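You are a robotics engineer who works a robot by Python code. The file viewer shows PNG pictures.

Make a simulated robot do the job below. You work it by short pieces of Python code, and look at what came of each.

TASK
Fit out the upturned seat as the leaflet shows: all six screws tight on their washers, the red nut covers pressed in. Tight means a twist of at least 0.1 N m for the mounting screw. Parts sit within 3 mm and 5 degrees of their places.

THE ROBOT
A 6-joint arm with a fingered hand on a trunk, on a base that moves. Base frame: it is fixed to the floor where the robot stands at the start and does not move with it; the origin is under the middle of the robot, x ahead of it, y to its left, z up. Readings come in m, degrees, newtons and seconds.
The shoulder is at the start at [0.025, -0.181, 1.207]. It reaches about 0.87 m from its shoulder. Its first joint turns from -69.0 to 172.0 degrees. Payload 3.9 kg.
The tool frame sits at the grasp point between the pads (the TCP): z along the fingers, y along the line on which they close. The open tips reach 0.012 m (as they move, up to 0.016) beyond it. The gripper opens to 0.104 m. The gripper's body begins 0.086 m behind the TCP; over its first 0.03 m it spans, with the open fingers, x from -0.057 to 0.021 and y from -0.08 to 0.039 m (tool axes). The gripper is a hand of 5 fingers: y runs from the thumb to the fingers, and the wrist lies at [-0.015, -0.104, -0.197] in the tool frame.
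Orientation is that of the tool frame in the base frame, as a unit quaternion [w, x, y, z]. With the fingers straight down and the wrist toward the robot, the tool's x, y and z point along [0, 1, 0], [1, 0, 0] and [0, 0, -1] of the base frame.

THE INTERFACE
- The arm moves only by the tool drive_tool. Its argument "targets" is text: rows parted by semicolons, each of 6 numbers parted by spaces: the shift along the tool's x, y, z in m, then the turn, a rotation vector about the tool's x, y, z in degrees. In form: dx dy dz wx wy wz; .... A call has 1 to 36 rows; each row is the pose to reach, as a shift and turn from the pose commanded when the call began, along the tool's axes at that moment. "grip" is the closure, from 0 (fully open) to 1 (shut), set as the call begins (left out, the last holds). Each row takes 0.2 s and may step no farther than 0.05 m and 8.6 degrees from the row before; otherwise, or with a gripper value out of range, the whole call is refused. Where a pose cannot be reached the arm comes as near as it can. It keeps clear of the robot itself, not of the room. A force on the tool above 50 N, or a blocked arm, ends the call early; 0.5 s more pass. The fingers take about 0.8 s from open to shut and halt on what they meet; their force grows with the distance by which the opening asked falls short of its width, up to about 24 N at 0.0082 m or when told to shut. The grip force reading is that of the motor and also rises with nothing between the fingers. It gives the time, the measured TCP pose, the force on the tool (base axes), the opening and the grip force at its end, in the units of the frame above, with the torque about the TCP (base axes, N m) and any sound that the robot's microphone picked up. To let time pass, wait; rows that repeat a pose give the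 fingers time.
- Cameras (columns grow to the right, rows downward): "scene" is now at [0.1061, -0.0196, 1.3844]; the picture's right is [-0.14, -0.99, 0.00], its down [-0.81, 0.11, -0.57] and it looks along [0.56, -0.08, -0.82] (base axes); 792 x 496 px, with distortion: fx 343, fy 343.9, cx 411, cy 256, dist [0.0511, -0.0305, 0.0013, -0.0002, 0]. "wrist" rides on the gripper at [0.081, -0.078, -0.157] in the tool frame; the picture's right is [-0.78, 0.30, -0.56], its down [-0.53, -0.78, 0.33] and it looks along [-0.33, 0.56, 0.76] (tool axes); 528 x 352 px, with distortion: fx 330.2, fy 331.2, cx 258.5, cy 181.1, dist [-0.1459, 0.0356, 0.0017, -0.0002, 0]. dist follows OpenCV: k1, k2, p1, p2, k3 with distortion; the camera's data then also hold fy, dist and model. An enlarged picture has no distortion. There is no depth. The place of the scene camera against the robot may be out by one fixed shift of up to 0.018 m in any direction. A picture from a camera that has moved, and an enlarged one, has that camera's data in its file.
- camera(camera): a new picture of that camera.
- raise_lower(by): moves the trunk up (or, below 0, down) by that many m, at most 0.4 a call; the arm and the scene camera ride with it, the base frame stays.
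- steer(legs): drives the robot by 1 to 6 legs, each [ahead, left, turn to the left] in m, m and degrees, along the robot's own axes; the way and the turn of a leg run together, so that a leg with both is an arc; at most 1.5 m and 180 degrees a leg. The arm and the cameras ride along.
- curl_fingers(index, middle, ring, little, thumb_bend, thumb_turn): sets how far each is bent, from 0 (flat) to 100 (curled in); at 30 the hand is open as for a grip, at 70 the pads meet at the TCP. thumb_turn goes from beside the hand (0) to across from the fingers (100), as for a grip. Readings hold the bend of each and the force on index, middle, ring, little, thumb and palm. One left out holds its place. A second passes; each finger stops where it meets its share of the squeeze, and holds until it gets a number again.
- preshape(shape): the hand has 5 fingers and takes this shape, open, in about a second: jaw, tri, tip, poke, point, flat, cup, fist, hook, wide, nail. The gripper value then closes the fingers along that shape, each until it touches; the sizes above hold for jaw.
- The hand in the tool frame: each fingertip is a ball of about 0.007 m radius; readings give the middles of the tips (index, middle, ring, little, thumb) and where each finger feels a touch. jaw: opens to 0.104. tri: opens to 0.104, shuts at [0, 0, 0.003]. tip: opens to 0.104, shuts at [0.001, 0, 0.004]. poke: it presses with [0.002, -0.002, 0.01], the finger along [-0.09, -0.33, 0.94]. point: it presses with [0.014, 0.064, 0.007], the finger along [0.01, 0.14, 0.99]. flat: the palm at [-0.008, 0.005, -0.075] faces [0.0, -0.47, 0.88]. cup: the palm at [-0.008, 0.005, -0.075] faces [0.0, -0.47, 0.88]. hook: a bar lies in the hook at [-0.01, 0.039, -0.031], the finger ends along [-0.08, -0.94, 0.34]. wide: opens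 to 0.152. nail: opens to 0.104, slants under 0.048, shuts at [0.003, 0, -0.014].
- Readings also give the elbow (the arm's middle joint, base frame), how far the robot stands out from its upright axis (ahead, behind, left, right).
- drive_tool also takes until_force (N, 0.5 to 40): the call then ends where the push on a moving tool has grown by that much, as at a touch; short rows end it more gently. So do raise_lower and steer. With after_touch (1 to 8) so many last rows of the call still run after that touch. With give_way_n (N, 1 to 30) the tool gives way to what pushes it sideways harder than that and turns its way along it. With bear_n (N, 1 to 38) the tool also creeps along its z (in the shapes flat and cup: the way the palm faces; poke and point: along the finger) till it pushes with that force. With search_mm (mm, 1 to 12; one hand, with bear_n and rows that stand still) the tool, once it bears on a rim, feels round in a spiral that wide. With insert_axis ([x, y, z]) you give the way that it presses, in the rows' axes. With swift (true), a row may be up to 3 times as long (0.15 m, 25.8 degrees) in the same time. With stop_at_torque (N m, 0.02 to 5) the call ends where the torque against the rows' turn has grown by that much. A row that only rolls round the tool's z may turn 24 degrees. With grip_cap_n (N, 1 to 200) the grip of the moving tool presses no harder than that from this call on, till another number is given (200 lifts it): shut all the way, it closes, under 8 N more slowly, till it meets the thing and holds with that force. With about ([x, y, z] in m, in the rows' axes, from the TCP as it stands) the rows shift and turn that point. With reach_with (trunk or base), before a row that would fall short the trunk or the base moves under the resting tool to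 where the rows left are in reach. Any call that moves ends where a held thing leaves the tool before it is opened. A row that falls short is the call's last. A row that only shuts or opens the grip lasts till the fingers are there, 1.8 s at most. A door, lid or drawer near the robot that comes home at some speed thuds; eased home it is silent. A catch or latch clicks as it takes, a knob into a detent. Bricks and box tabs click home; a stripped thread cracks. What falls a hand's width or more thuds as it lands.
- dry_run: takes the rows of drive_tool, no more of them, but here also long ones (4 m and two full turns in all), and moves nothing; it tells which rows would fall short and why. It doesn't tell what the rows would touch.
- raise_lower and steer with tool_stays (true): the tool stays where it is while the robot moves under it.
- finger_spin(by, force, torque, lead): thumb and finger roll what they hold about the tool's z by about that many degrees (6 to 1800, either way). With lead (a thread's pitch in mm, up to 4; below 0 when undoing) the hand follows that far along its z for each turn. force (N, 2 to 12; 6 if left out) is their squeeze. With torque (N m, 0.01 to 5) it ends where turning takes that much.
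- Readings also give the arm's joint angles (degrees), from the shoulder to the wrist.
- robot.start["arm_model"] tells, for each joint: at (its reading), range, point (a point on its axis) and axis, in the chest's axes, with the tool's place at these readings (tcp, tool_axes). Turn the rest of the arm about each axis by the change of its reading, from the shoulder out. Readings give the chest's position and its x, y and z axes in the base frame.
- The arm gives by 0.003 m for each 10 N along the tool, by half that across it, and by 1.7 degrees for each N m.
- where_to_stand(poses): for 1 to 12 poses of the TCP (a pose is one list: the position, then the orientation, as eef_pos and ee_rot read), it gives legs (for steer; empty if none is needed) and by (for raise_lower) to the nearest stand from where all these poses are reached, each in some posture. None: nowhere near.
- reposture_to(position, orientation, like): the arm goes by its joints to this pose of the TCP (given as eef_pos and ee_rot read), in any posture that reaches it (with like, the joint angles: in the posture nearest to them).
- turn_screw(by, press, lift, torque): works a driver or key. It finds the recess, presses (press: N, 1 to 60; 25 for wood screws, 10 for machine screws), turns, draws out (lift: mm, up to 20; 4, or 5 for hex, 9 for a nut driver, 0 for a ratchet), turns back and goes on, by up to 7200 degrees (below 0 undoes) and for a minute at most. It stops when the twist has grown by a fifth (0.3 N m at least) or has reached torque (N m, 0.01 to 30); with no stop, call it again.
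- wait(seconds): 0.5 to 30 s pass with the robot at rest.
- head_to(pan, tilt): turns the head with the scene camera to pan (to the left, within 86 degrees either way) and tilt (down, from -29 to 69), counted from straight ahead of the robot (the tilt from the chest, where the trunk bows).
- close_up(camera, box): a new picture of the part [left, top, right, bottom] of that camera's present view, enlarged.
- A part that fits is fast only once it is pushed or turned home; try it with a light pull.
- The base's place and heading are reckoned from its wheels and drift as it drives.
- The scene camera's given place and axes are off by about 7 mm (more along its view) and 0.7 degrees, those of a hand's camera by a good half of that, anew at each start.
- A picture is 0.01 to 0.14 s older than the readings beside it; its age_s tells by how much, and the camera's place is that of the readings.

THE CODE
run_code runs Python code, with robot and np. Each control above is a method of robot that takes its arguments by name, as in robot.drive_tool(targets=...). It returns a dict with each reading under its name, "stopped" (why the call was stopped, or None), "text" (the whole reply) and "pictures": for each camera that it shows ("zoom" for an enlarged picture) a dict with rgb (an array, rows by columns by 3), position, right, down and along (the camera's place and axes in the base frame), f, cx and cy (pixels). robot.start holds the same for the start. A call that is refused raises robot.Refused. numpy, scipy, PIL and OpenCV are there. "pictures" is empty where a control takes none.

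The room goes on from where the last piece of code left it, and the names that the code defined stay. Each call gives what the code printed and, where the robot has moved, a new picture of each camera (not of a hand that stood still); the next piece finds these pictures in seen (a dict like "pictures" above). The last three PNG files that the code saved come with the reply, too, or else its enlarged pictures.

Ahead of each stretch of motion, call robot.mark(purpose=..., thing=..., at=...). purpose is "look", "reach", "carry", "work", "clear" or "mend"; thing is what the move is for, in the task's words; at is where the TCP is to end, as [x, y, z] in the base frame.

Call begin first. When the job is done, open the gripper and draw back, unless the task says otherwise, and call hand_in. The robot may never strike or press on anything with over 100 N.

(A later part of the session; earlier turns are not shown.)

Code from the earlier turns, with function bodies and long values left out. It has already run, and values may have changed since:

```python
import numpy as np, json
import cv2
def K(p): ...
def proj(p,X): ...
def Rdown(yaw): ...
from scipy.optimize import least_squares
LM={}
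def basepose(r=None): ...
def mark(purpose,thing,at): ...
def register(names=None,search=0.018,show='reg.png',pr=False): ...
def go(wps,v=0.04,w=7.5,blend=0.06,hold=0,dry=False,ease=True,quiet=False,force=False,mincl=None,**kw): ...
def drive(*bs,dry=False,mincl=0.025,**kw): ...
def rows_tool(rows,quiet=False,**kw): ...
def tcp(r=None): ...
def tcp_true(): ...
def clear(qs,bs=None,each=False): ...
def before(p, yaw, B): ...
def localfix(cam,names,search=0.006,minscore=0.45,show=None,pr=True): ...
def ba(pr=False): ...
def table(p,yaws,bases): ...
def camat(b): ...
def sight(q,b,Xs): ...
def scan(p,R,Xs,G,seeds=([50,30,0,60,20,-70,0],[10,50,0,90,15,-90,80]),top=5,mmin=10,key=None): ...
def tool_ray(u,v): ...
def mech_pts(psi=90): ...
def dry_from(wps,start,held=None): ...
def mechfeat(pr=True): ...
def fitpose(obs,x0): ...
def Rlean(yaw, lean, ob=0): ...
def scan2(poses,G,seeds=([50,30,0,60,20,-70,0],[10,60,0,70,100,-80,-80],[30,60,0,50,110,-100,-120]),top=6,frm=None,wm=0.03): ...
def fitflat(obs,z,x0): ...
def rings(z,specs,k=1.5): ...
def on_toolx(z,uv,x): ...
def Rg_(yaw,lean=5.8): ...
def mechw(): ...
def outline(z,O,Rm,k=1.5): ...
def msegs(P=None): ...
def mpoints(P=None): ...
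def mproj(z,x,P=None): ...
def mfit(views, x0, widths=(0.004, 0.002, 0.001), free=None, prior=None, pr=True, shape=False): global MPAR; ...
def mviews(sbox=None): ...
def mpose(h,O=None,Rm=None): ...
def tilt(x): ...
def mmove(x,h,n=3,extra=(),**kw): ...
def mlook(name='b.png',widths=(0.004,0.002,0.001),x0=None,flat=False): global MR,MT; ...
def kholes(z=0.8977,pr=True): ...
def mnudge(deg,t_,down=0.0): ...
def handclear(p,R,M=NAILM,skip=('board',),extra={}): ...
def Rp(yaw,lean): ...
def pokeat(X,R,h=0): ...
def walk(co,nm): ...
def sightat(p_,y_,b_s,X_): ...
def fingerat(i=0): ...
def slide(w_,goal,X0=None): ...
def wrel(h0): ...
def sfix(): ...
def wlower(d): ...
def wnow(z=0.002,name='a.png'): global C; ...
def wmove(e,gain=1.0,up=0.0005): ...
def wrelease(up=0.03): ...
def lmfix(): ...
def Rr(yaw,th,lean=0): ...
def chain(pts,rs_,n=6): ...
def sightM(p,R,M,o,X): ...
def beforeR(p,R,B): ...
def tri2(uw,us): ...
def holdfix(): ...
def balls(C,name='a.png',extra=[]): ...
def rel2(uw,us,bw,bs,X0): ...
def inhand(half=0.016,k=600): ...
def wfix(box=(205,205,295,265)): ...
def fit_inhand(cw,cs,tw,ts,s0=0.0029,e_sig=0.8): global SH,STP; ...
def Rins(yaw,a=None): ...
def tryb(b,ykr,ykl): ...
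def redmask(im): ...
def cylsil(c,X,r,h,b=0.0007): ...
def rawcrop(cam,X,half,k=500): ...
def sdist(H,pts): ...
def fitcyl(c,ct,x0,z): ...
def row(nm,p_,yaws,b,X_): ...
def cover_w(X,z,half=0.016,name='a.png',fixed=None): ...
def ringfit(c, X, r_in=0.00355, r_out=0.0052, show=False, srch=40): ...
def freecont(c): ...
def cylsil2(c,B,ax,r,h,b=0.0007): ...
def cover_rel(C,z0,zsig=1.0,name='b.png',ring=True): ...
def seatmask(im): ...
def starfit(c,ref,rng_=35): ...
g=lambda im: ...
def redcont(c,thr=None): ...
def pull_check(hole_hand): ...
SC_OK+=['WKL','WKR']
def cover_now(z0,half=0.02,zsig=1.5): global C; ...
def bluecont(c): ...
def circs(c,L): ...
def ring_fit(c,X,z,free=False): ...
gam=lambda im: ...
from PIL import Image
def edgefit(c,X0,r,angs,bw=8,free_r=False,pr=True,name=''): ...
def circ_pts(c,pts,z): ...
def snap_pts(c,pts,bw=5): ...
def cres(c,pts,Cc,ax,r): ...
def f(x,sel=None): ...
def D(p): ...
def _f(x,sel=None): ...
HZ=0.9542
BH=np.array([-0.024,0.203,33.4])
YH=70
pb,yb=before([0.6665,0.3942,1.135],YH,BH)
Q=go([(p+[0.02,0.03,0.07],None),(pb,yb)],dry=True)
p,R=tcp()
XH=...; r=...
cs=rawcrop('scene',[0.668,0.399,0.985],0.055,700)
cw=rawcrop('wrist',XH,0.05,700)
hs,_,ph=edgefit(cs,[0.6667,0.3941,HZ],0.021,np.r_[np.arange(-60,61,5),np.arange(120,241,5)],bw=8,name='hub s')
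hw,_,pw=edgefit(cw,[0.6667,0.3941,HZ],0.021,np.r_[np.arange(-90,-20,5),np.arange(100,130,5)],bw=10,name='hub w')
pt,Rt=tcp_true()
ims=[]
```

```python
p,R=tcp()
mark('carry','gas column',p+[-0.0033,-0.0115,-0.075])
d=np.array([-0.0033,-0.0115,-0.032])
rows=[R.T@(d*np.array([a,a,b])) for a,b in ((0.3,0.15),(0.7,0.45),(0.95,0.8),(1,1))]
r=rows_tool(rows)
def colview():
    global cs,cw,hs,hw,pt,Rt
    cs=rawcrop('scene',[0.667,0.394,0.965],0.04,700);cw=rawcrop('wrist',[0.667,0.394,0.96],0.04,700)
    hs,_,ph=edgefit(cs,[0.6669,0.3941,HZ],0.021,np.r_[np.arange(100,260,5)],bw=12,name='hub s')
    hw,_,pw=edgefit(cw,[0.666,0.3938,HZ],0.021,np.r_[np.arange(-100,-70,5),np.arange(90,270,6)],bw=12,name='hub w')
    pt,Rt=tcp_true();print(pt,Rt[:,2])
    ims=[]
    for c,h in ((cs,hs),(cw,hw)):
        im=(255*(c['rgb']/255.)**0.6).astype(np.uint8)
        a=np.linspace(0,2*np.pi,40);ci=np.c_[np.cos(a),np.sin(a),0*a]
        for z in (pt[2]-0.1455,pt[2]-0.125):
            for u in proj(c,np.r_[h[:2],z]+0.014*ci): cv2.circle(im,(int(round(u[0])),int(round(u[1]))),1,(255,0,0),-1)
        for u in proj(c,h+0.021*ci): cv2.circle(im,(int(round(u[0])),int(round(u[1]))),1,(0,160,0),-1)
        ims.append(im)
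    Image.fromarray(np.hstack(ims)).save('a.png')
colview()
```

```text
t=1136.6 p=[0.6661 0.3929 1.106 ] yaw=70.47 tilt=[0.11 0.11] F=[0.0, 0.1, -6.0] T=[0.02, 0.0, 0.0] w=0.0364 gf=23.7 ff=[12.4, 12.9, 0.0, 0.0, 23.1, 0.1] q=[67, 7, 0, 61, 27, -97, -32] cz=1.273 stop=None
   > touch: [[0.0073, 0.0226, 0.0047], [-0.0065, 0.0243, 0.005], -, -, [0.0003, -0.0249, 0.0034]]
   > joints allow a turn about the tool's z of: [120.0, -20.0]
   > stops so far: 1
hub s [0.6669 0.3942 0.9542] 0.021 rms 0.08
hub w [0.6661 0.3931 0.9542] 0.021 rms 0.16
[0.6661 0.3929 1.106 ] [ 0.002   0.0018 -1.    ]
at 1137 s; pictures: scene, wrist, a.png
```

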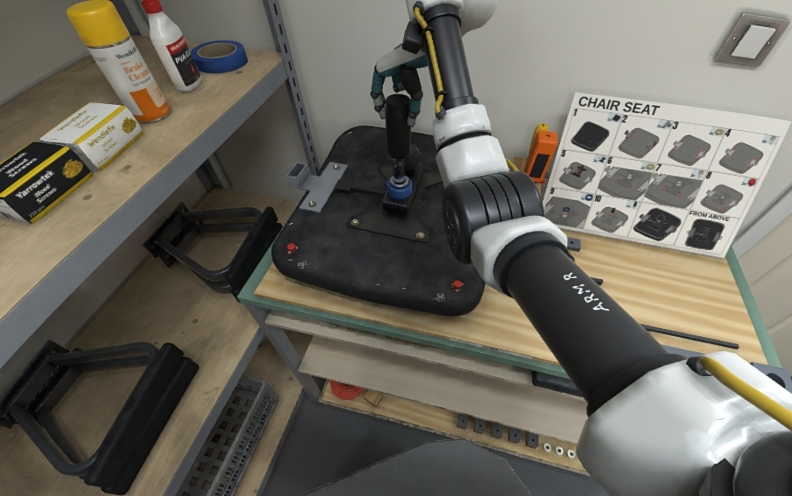

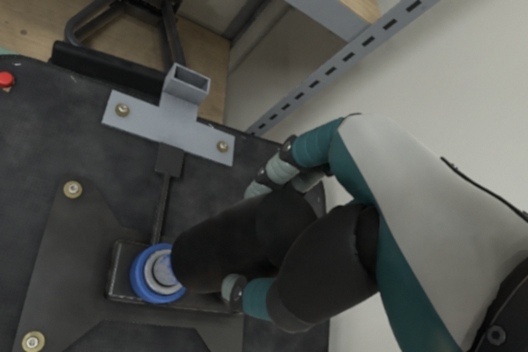

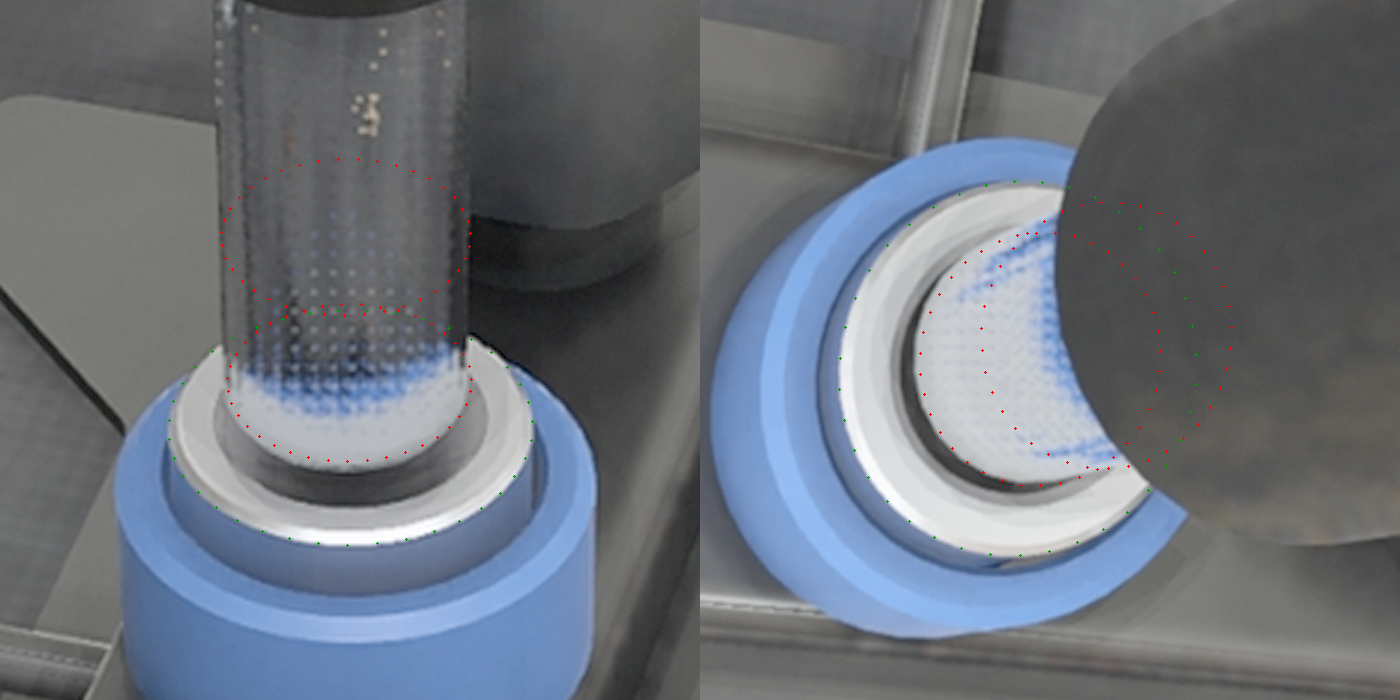

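```python
p,R=tcp()
mark('carry','gas column',p+[0,0,-0.04])
rows=[R.T@np.array([0,-0.0002,-z]) for z in (0.003,0.006,0.009,0.013,0.018,0.023,0.028,0.033,0.038,0.043,0.048,0.053)]
r=rows_tool(rows,until_force=10)
print([l for l in r['text'].split('\n') if 'heard' in l],r['fingertips'])
def colview2(name='a.png'):
    global cs,cw
    cs=rawcrop('scene',[0.667,0.394,1.02],0.13,700);c2=rawcrop('scene',[0.667,0.394,0.965],0.04,700)
    Image.fromarray((255*(np.hstack([cs['rgb'],c2['rgb']])/255.)**0.6).astype(np.uint8)).save(name)
colview2()
```

```text
t=1139.4 p=[0.6671 0.3937 1.0706] yaw=70.46 tilt=[0.28 0.15] F=[-0.1, -0.8, -1.7] T=[-0.05, 0.04, 0.0] w=0.0369 gf=23.9 ff=[13.0, 12.9, 0.0, 0.0, 23.8, 0.0] q=[64, 7, 0, 61, 27, -93, -33] cz=1.272 stop=stopped in row 12: the force on the tool changed by as much as was asked; the commanded pose now lies on the row's line, as far along as the tool got
   > touch: [[0.0075, 0.0235, 0.0038], [-0.007, 0.0233, 0.004], -, -, [0.0006, -0.0255, 0.0033]]
   > joints allow a turn about the tool's z of: [120.0, -20.0]
   > stops so far: 1
   > stopped in row 12: the force on the tool changed by as much as was asked; the commanded pose now lies on the row's line, as far along as the tool got
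[] [[0.0079, 0.0269, 0.0036], [-0.0085, 0.0274, 0.0039], [-0.025, -0.0039, -0.0663], [-0.0365, -0.0051, -0.071], [0.0002, -0.0301, 0.0032]]
at 1139 s; pictures: scene, wrist, a.png
```

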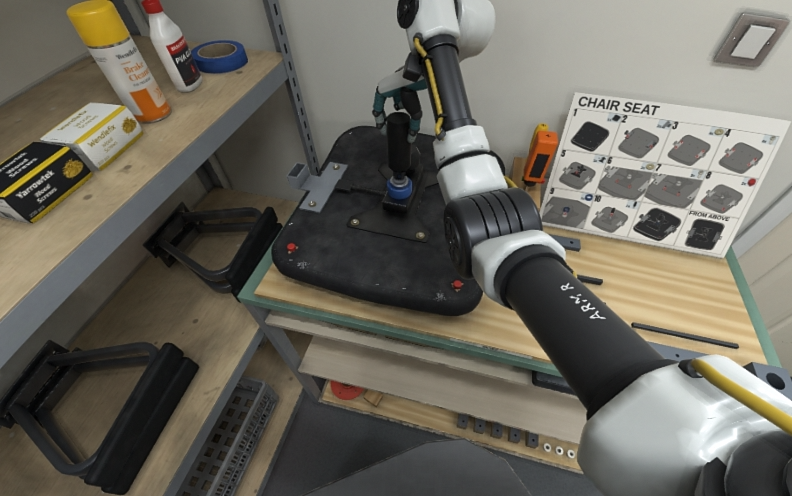

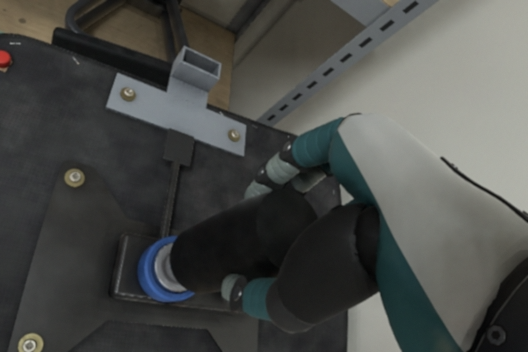

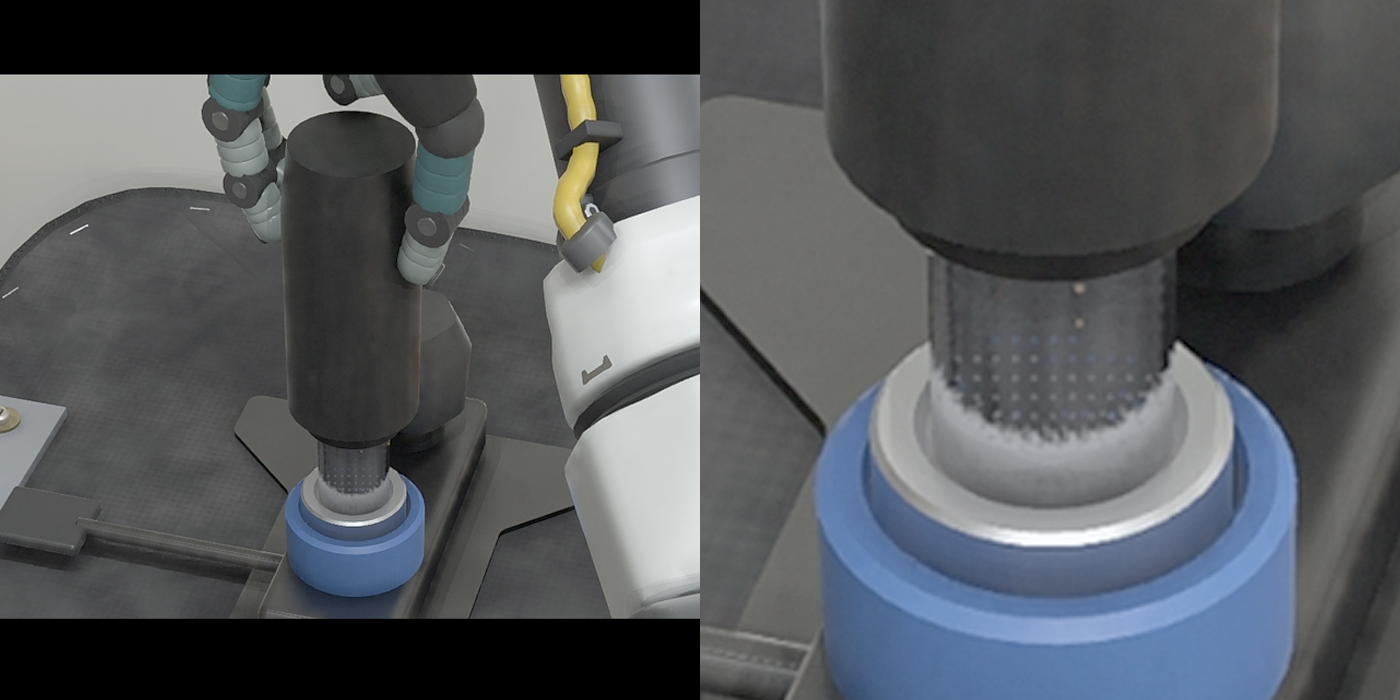

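```python
c0=rawcrop('scene',[0.667,0.394,0.965],0.04,700)
p,R=tcp()
mark('work','gas column',p+[0,0,-0.005])
r=rows_tool([[0,0,z] for z in (0.002,0.004,0.006,0.008,0.010,0.012,0.014,0.016,0.018,0.018,0.018)],until_force=22)
print([l for l in r['text'].split('\n') if 'heard' in l],r['fingertips'])
c1=rawcrop('scene',[0.667,0.394,0.965],0.04,700)
Image.fromarray((255*(np.hstack([c0['rgb'],c1['rgb']])/255.)**0.6).astype(np.uint8)).save('a.png')
```

```text
t=1141.8 p=[0.6665 0.3945 1.0687] yaw=70.43 tilt=[0.99 0.81] F=[-1.8, 0.6, 17.9] T=[-0.07, 0.01, -0.02] w=0.0375 gf=24.4 ff=[12.6, 12.4, 0.0, 0.1, 25.1, 0.1] q=[63, 7, 0, 61, 27, -92, -34] cz=1.272 stop=None
   > mean force: [-0.98, -0.02, 19.66]
   > touch: [[0.0078, 0.0214, 0.0038], [-0.0081, 0.0229, 0.0035], -, -, [-0.0005, -0.0248, 0.0028]]
   > joints allow a turn about the tool's z of: [120.0, -20.0]
   > stops so far: 1
[] [[0.01, 0.0256, 0.0044], [-0.0085, 0.0265, 0.0032], [-0.025, -0.0039, -0.0663], [-0.0365, -0.0051, -0.071], [0.0002, -0.0301, 0.0032]]
at 1142 s; pictures: scene, wrist, a.png
```

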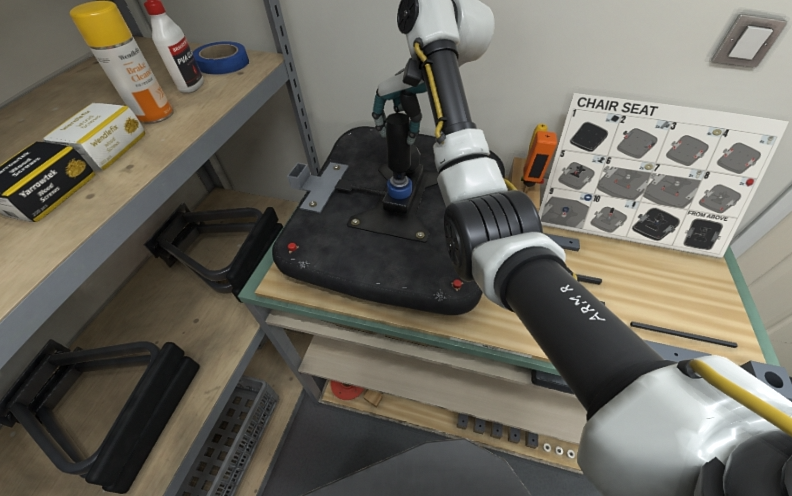

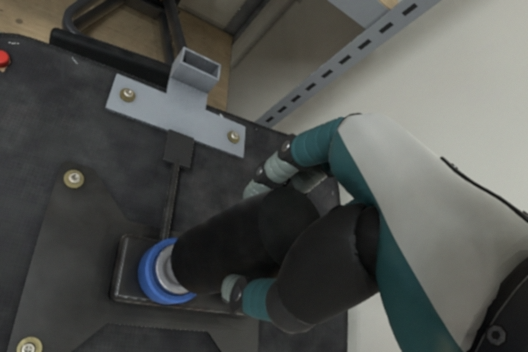

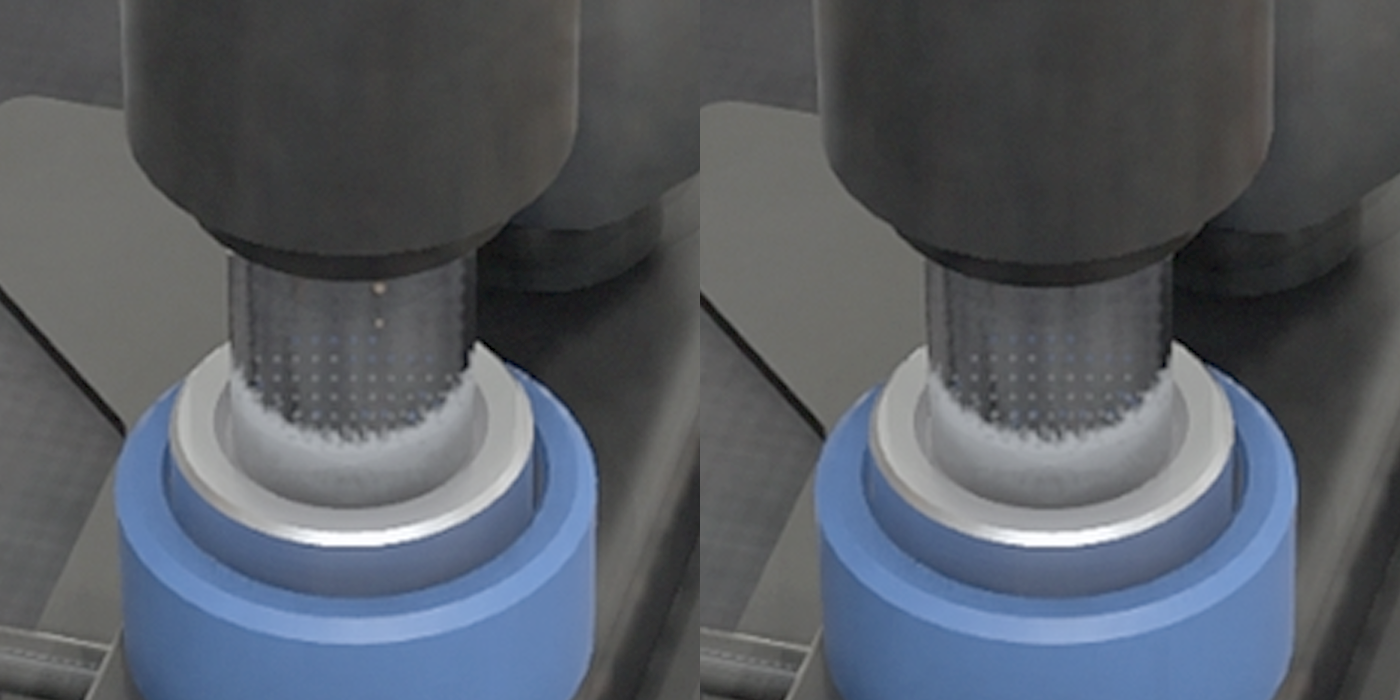

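```python
p,R=tcp()
mark('work','gas column',p+[0,0,0.005])
r=rows_tool([[0,0,-z] for z in (0.006,0.012,0.017,0.020,0.023,0.025,0.026,0.026,0.026)])
print([l for l in r['text'].split('\n') if 'heard' in l],r['fingertips'])
c2=rawcrop('scene',[0.667,0.394,0.965],0.04,700)
Image.fromarray((255*(np.hstack([c1['rgb'],c2['rgb']])/255.)**0.6).astype(np.uint8)).save('a.png')
```

```text
t=1143.6 p=[0.6668 0.3942 1.0787] yaw=70.42 tilt=[0.14 0.34] F=[0.3, -0.5, -4.9] T=[0.03, -0.02, -0.02] w=0.0368 gf=23.9 ff=[11.5, 11.4, 0.0, 0.0, 22.4, 0.0] q=[64, 7, 0, 61, 27, -94, -33] cz=1.272 stop=None
   > mean force: [0.26, -0.03, -5.43]
   > touch: [[0.008, 0.0217, 0.0044], [-0.0076, 0.0232, 0.0038], -, -, [-0.0001, -0.0254, 0.003]]
   > joints allow a turn about the tool's z of: [120.0, -20.0]
   > stops so far: 1
[] [[0.01, 0.0256, 0.0044], [-0.0087, 0.0275, 0.0041], [-0.025, -0.0039, -0.0663], [-0.0365, -0.0051, -0.071], [0.0002, -0.0301, 0.0032]]
at 1144 s; pictures: scene, wrist, a.png
```

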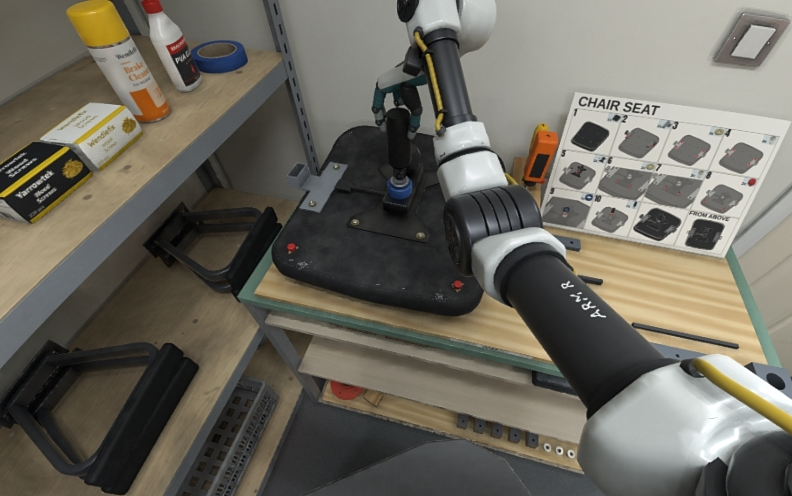

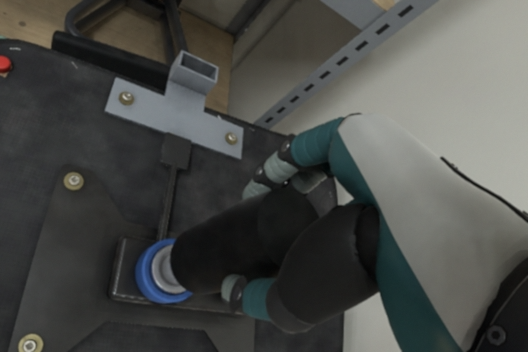

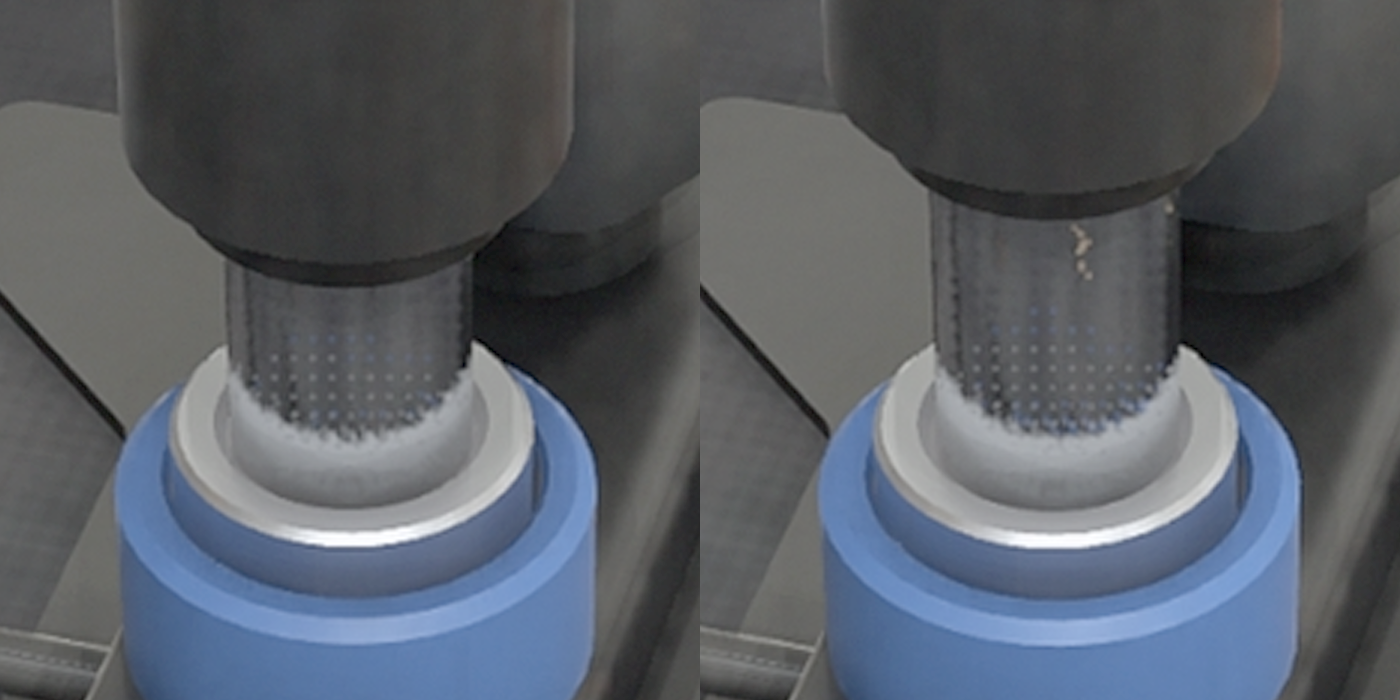

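```python
acc=None
zs=[robot.close_up(camera='scene',box=[620,192,752,275])['pictures']['zoom'] for i in range(4)]
im=np.mean([z['rgb'].astype(float) for z in zs],0)
print(im.shape)
LZ=zs[0];LZI=im
big=cv2.resize(im[40:330,40:420],None,fx=3.5,fy=3.5,interpolation=cv2.INTER_CUBIC)
Image.fromarray((255*(np.clip(big,0,255)/255.)**0.55).astype(np.uint8)).save('a.png')
print({k:np.round(LM[k],4).tolist() for k in ('WKL','WKR','WRN','WRF','WLN','WLF','cL','cR')})
```

```text
(498, 792, 3)
{'WKL': [0.5692, 0.4713, 0.8992], 'WKR': [0.566, 0.3217, 0.8992], 'WRN': [0.5869, 0.205, 0.9011], 'WRF': [0.7277, 0.201, 0.9011], 'WLN': [0.599, 0.5844, 0.9011], 'WLF': [0.7405, 0.5803, 0.9011], 'cL': [0.4689, 0.5746, 0.8948], 'cR': [0.4583, 0.2248, 0.8948]}
at 1144 s; pictures: a.png
```

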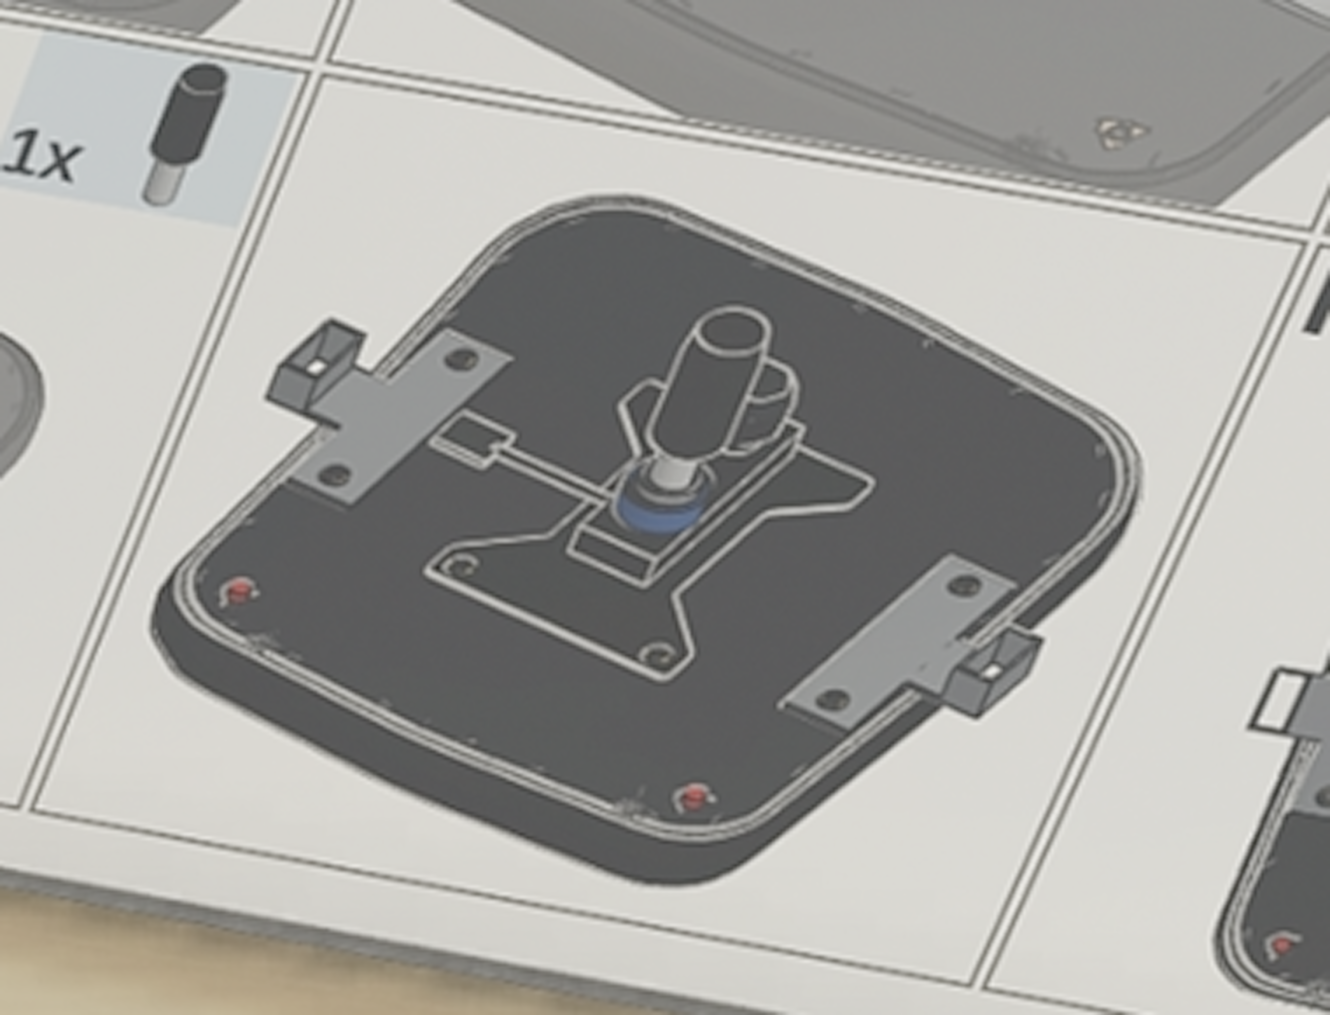

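```python
def b2z(u): u=np.array(u,float);return (u+0.5)/3.5-0.5+40
PC=b2z([(327,77),(1305,243),(972,984),(37,808)])
Kz=K(LZ)
Hh=cv2.getPerspectiveTransform(np.float32([(0,0),(1,0),(1,1),(0,1)]),np.float32(PC))
A_=np.linalg.inv(Kz)@Hh;asp=np.linalg.norm(A_[:,0])/np.linalg.norm(A_[:,1]);print('aspect',asp,'cos',A_[:,0]@A_[:,1]/np.linalg.norm(A_[:,0])/np.linalg.norm(A_[:,1]))
def rect(u):
    v=cv2.perspectiveTransform(b2z(u).reshape(-1,1,2),np.linalg.inv(Hh)).reshape(-1,2);return (v-0.5)*[asp,1]
P3=np.array([LM['WLF']+[0,0,0.002],LM['WLN']+[0,0,0.002],LM['cL']+[0,0,0.003],LM['WKL']+[0,0,0.002],LM['WKR']+[0,0,0.002],LM['cR']+[0,0,0.003],LM['WRN']+[0,0,0.002],LM['WRF']+[0,0,0.002]])
U2=rect([(461,358),(335,475),(238,590),(459,566),(658,655),(693,797),(833,699),(964,585)])
def lcam(x,X):
    az,el,dist,f_,tx,ty,u0,v0=x[:8]
    al=np.array([np.cos(el)*np.cos(az),np.cos(el)*np.sin(az),-np.sin(el)]);ri=np.cross(al,[0,0,1]);ri/=np.linalg.norm(ri);dn=np.cross(al,ri)
    o_=np.array([tx,ty,0.9])-dist*al;Y=(np.atleast_2d(X)-o_)@np.c_[ri,dn,al];return f_*dist*Y[:,:2]/Y[:,2:]+[u0,v0]
s_=least_squares(lambda x:np.r_[(lcam(x,P3)-U2).ravel()*750,x[6]*100,x[7]*100],[0.3,0.9,1.5,1.7,0.66,0.39,0,0]);print(s_.x,s_.fun.round(1))
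for nm_,u in (('coltop',(731,329)),('hubtop',(672,478))):
    t_=least_squares(lambda z:(lcam(s_.x,[0.6665,0.394,z[0]])-rect([u])).ravel()*750,[1.0]);print(nm_,t_.x,t_.fun.round(1))
im=(255*(np.clip(big,0,255)/255.)**0.55).astype(np.uint8).copy()
def l2b(X):
    v=lcam(s_.x,X)/[asp,1]+0.5;z=cv2.perspectiveTransform(v.reshape(-1,1,2),Hh).reshape(-1,2);return (z-40+0.5)*3.5-0.5
a=np.linspace(0,2*np.pi,30);ci=np.c_[np.cos(a),np.sin(a),0*a]
im=cv2.resize(im[280:600,560:880],None,fx=3,fy=3,interpolation=cv2.INTER_CUBIC)
for z,r_ in ((1.1025,0.022),(0.994,0.025),(0.9548,0.021),(0.924,0.0275)):
    for u in (l2b(np.array([0.6665,0.394,z])+r_*ci)-[560,280]+0.5)*3-0.5: cv2.circle(im,(int(round(u[0])),int(round(u[1]))),2,(255,0,0),-1)
Image.fromarray(im).save('a.png')
```

```text
aspect 1.1363998960431447 cos -0.015020881307500995
[   0.318     0.7906 2469.6019    1.8472    0.6642    0.389    -0.        0.    ] [ 1.1  0.9  0.1 -0.2 -0.6  2.4  0.3 -1.2 -1.6 -2.8 -0.4  0.8  0.6  0.1  0.4 -0.  -0.   0. ]
coltop [1.1071] [ 0.7 -0. ]
hubtop [0.9539] [-2.6  0. ]
at 1144 s; pictures: a.png
```

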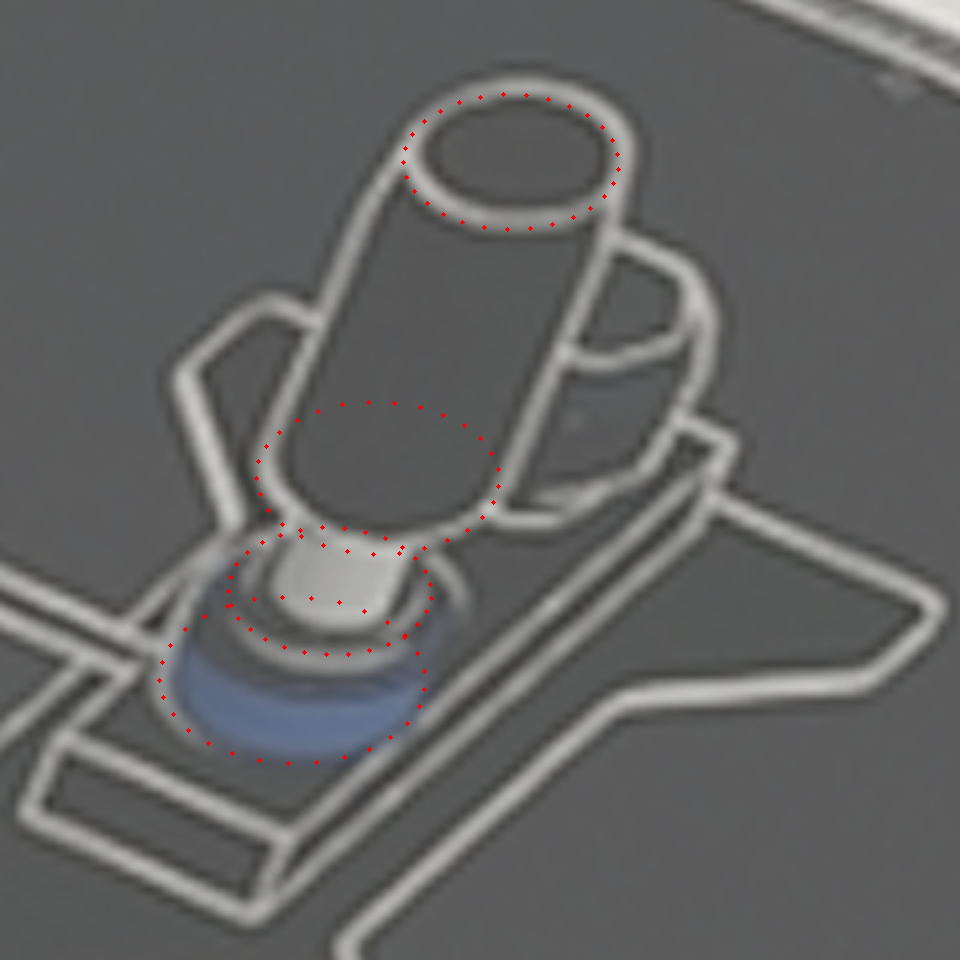

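```python
p,R=tcp()
mark('work','gas column',p+[0,0,-0.009])
rows=[R.T@np.array([0,0,z]) for z in (0.006,0.014,0.021,0.026)]
r=rows_tool(rows)
colview()
```

```text
t=1144.9 p=[0.6658 0.3944 1.1042] yaw=70.46 tilt=[0.23 0.2 ] F=[0.0, -0.3, -5.3] T=[0.01, 0.02, -0.02] w=0.0366 gf=24.5 ff=[11.5, 11.1, 0.0, 0.1, 22.4, 0.0] q=[67, 7, 0, 61, 27, -96, -32] cz=1.272 stop=None
   > touch: [[0.008, 0.0218, 0.0038], [-0.0077, 0.0232, 0.0038], -, -, [-0.0004, -0.0248, 0.0033]]
   > joints allow a turn about the tool's z of: [120.0, -20.0]
   > stops so far: 1
hub s [0.6665 0.3934 0.9542] 0.021 rms 0.07
hub w [0.6652 0.3932 0.9542] 0.021 rms 0.18
[0.6658 0.3944 1.1042] [ 0.004   0.0036 -1.    ]
at 1145 s; pictures: scene, wrist, a.png
```

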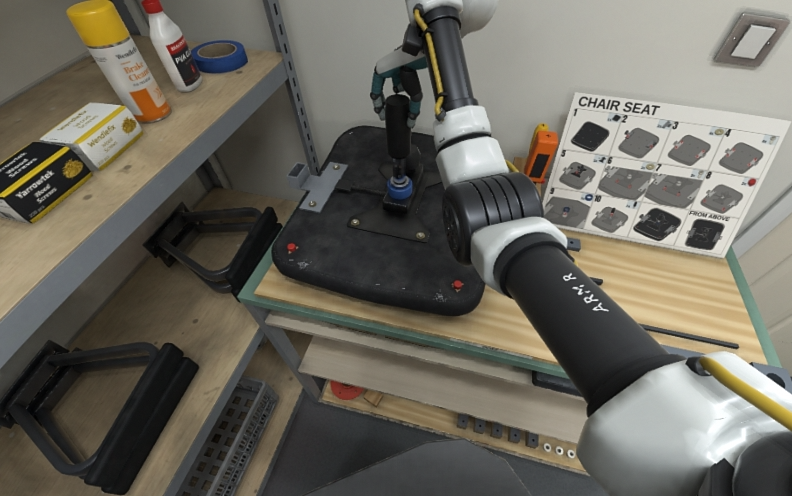

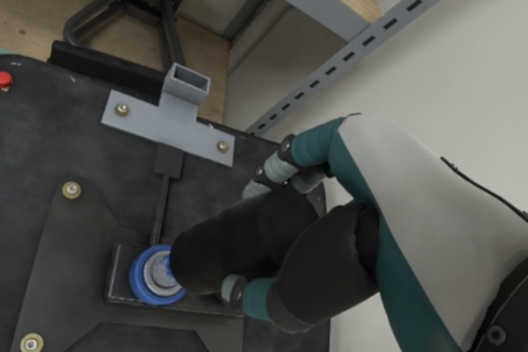

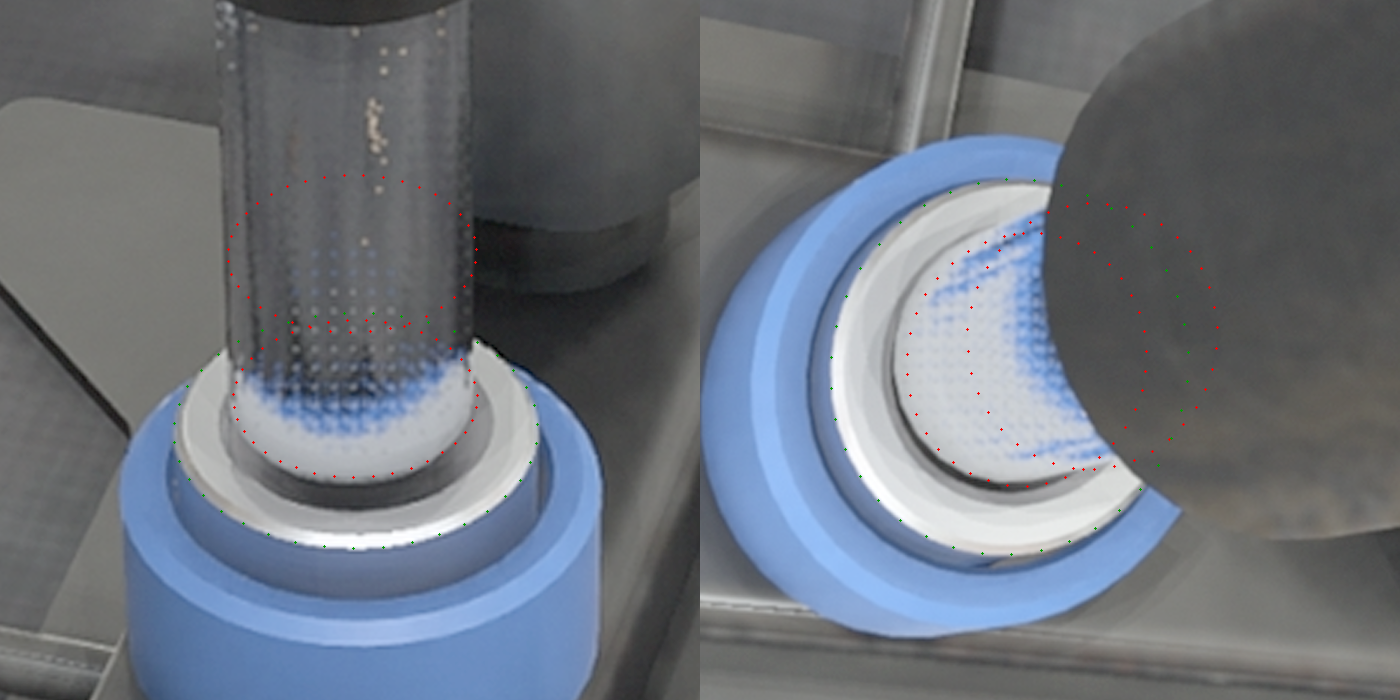

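```python
p,R=tcp()
mark('work','gas column',p+[0,0,-0.036])
rows=[R.T@np.array([0.0007,-0.0005,-z]) for z in (0.003,0.007,0.012,0.017,0.022,0.027,0.032,0.037,0.042,0.046,0.050,0.054,0.057,0.060,0.062,0.063,0.063,0.063)]
r=rows_tool(rows,until_force=37)
print([l for l in r['text'].split('\n') if 'heard' in l],r['fingertips'])
c3=rawcrop('scene',[0.667,0.394,0.965],0.04,700)
Image.fromarray((255*(np.hstack([c1['rgb'],c3['rgb']])/255.)**0.6).astype(np.uint8)).save('a.png')
```

```text
t=1148.9 p=[0.6681 0.3942 1.0645] yaw=70.43 tilt=[1.48 0.88] F=[-3.1, -1.4, 27.9] T=[0.04, -0.11, 0.01] w=0.0381 gf=24.5 ff=[14.1, 8.4, 0.0, 0.0, 0.0, 0.0] q=[63, 7, 0, 60, 27, -91, -34] cz=1.272 stop=None
   > mean force: [-3.41, -2.75, 29.04]
   > touch: [[0.0089, 0.0224, 0.0042], [-0.0096, 0.0242, 0.0039], -, -, -]
   > joints allow a turn about the tool's z of: [120.0, -20.0]
   > stops so far: 1
[] [[0.011, 0.0275, 0.0039], [-0.0099, 0.0261, 0.0041], [-0.025, -0.0039, -0.0663], [-0.039, -0.0053, -0.0716], [0.0, -0.0312, 0.0029]]
at 1149 s; pictures: scene, wrist, a.png
```

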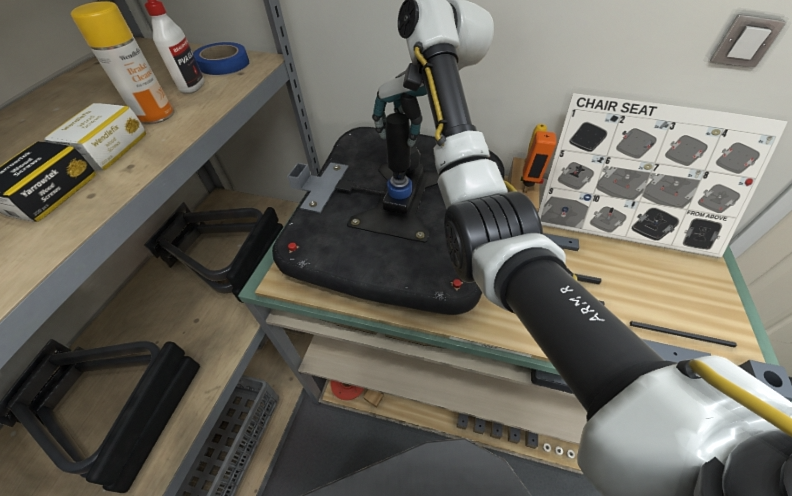

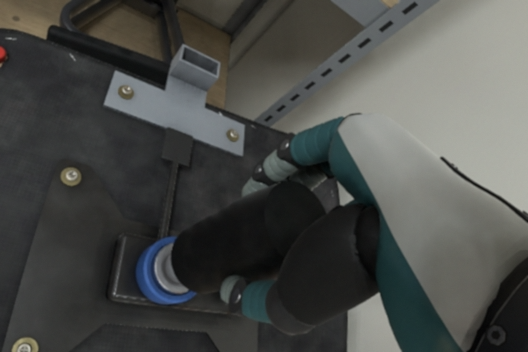

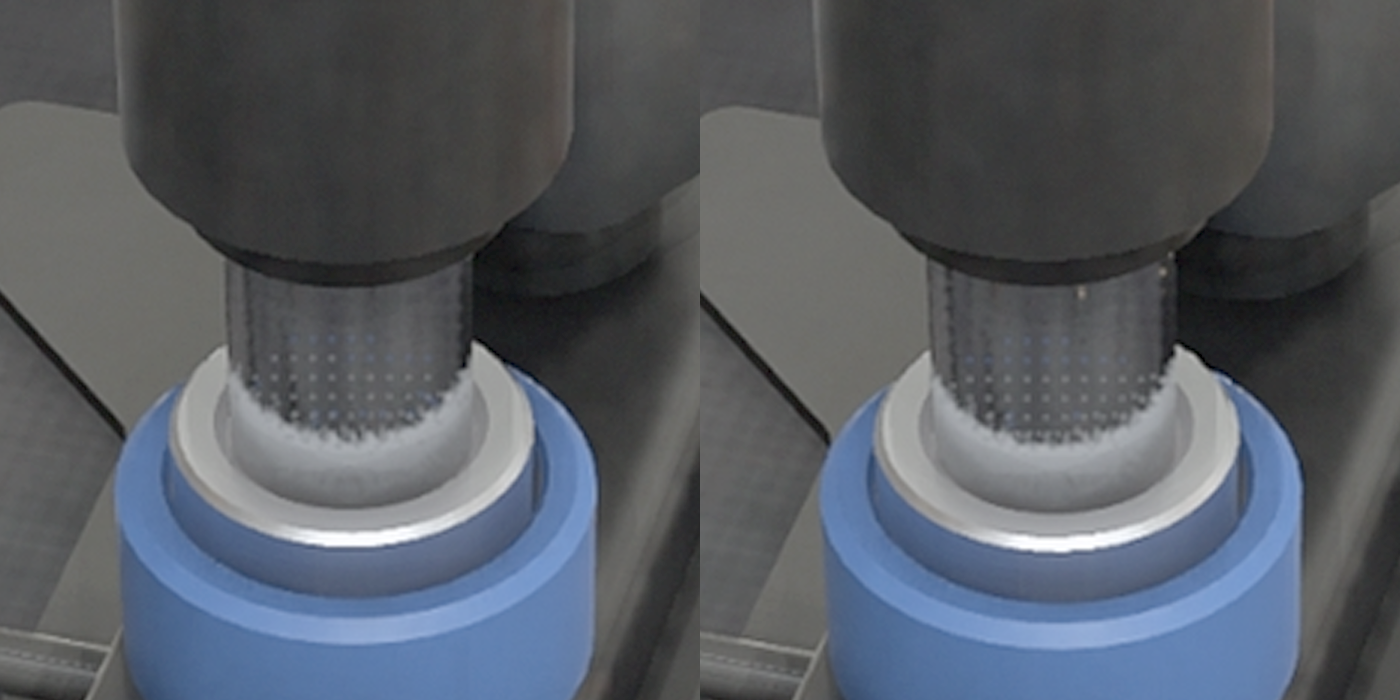

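```python
p,R=tcp()
mark('work','gas column',p+[0,0,0.005])
R0=Rdown(70.4)
r=rows_tool([R0.T@np.array([0,0,z]) for z in (0.008,0.016,0.022,0.026,0.029,0.030,0.030,0.030)])
print([l for l in r['text'].split('\n') if 'heard' in l],r['fingertips'])
c2=rawcrop('scene',[0.667,0.394,0.965],0.04,700)
Image.fromarray((255*(np.hstack([c3['rgb'],c2['rgb']])/255.)**0.6).astype(np.uint8)).save('a.png')
```

```text
t=1150.6 p=[0.6676 0.392  1.0707] yaw=70.42 tilt=[0.09 0.33] F=[1.5, 0.6, -5.6] T=[0.12, -0.04, 0.0] w=0.0339 gf=24.0 ff=[13.0, 11.8, 0.0, 0.1, 22.5, 0.0] q=[64, 7, 0, 61, 28, -93, -33] cz=1.273 stop=None
   > mean force: [0.32, 0.58, -5.53]
   > touch: [[0.0089, 0.0221, 0.004], [-0.0083, 0.023, 0.0057], -, -, [0.0001, -0.0251, 0.0038]]
   > joints allow a turn about the tool's z of: [120.0, -20.0]
   > stops so far: 1
[] [[0.01, 0.0259, 0.0043], [-0.0099, 0.0245, 0.0038], [-0.025, -0.0039, -0.0663], [-0.0374, -0.0057, -0.0703], [-0.0002, -0.0288, 0.0029]]
at 1151 s; pictures: scene, wrist, a.png
```

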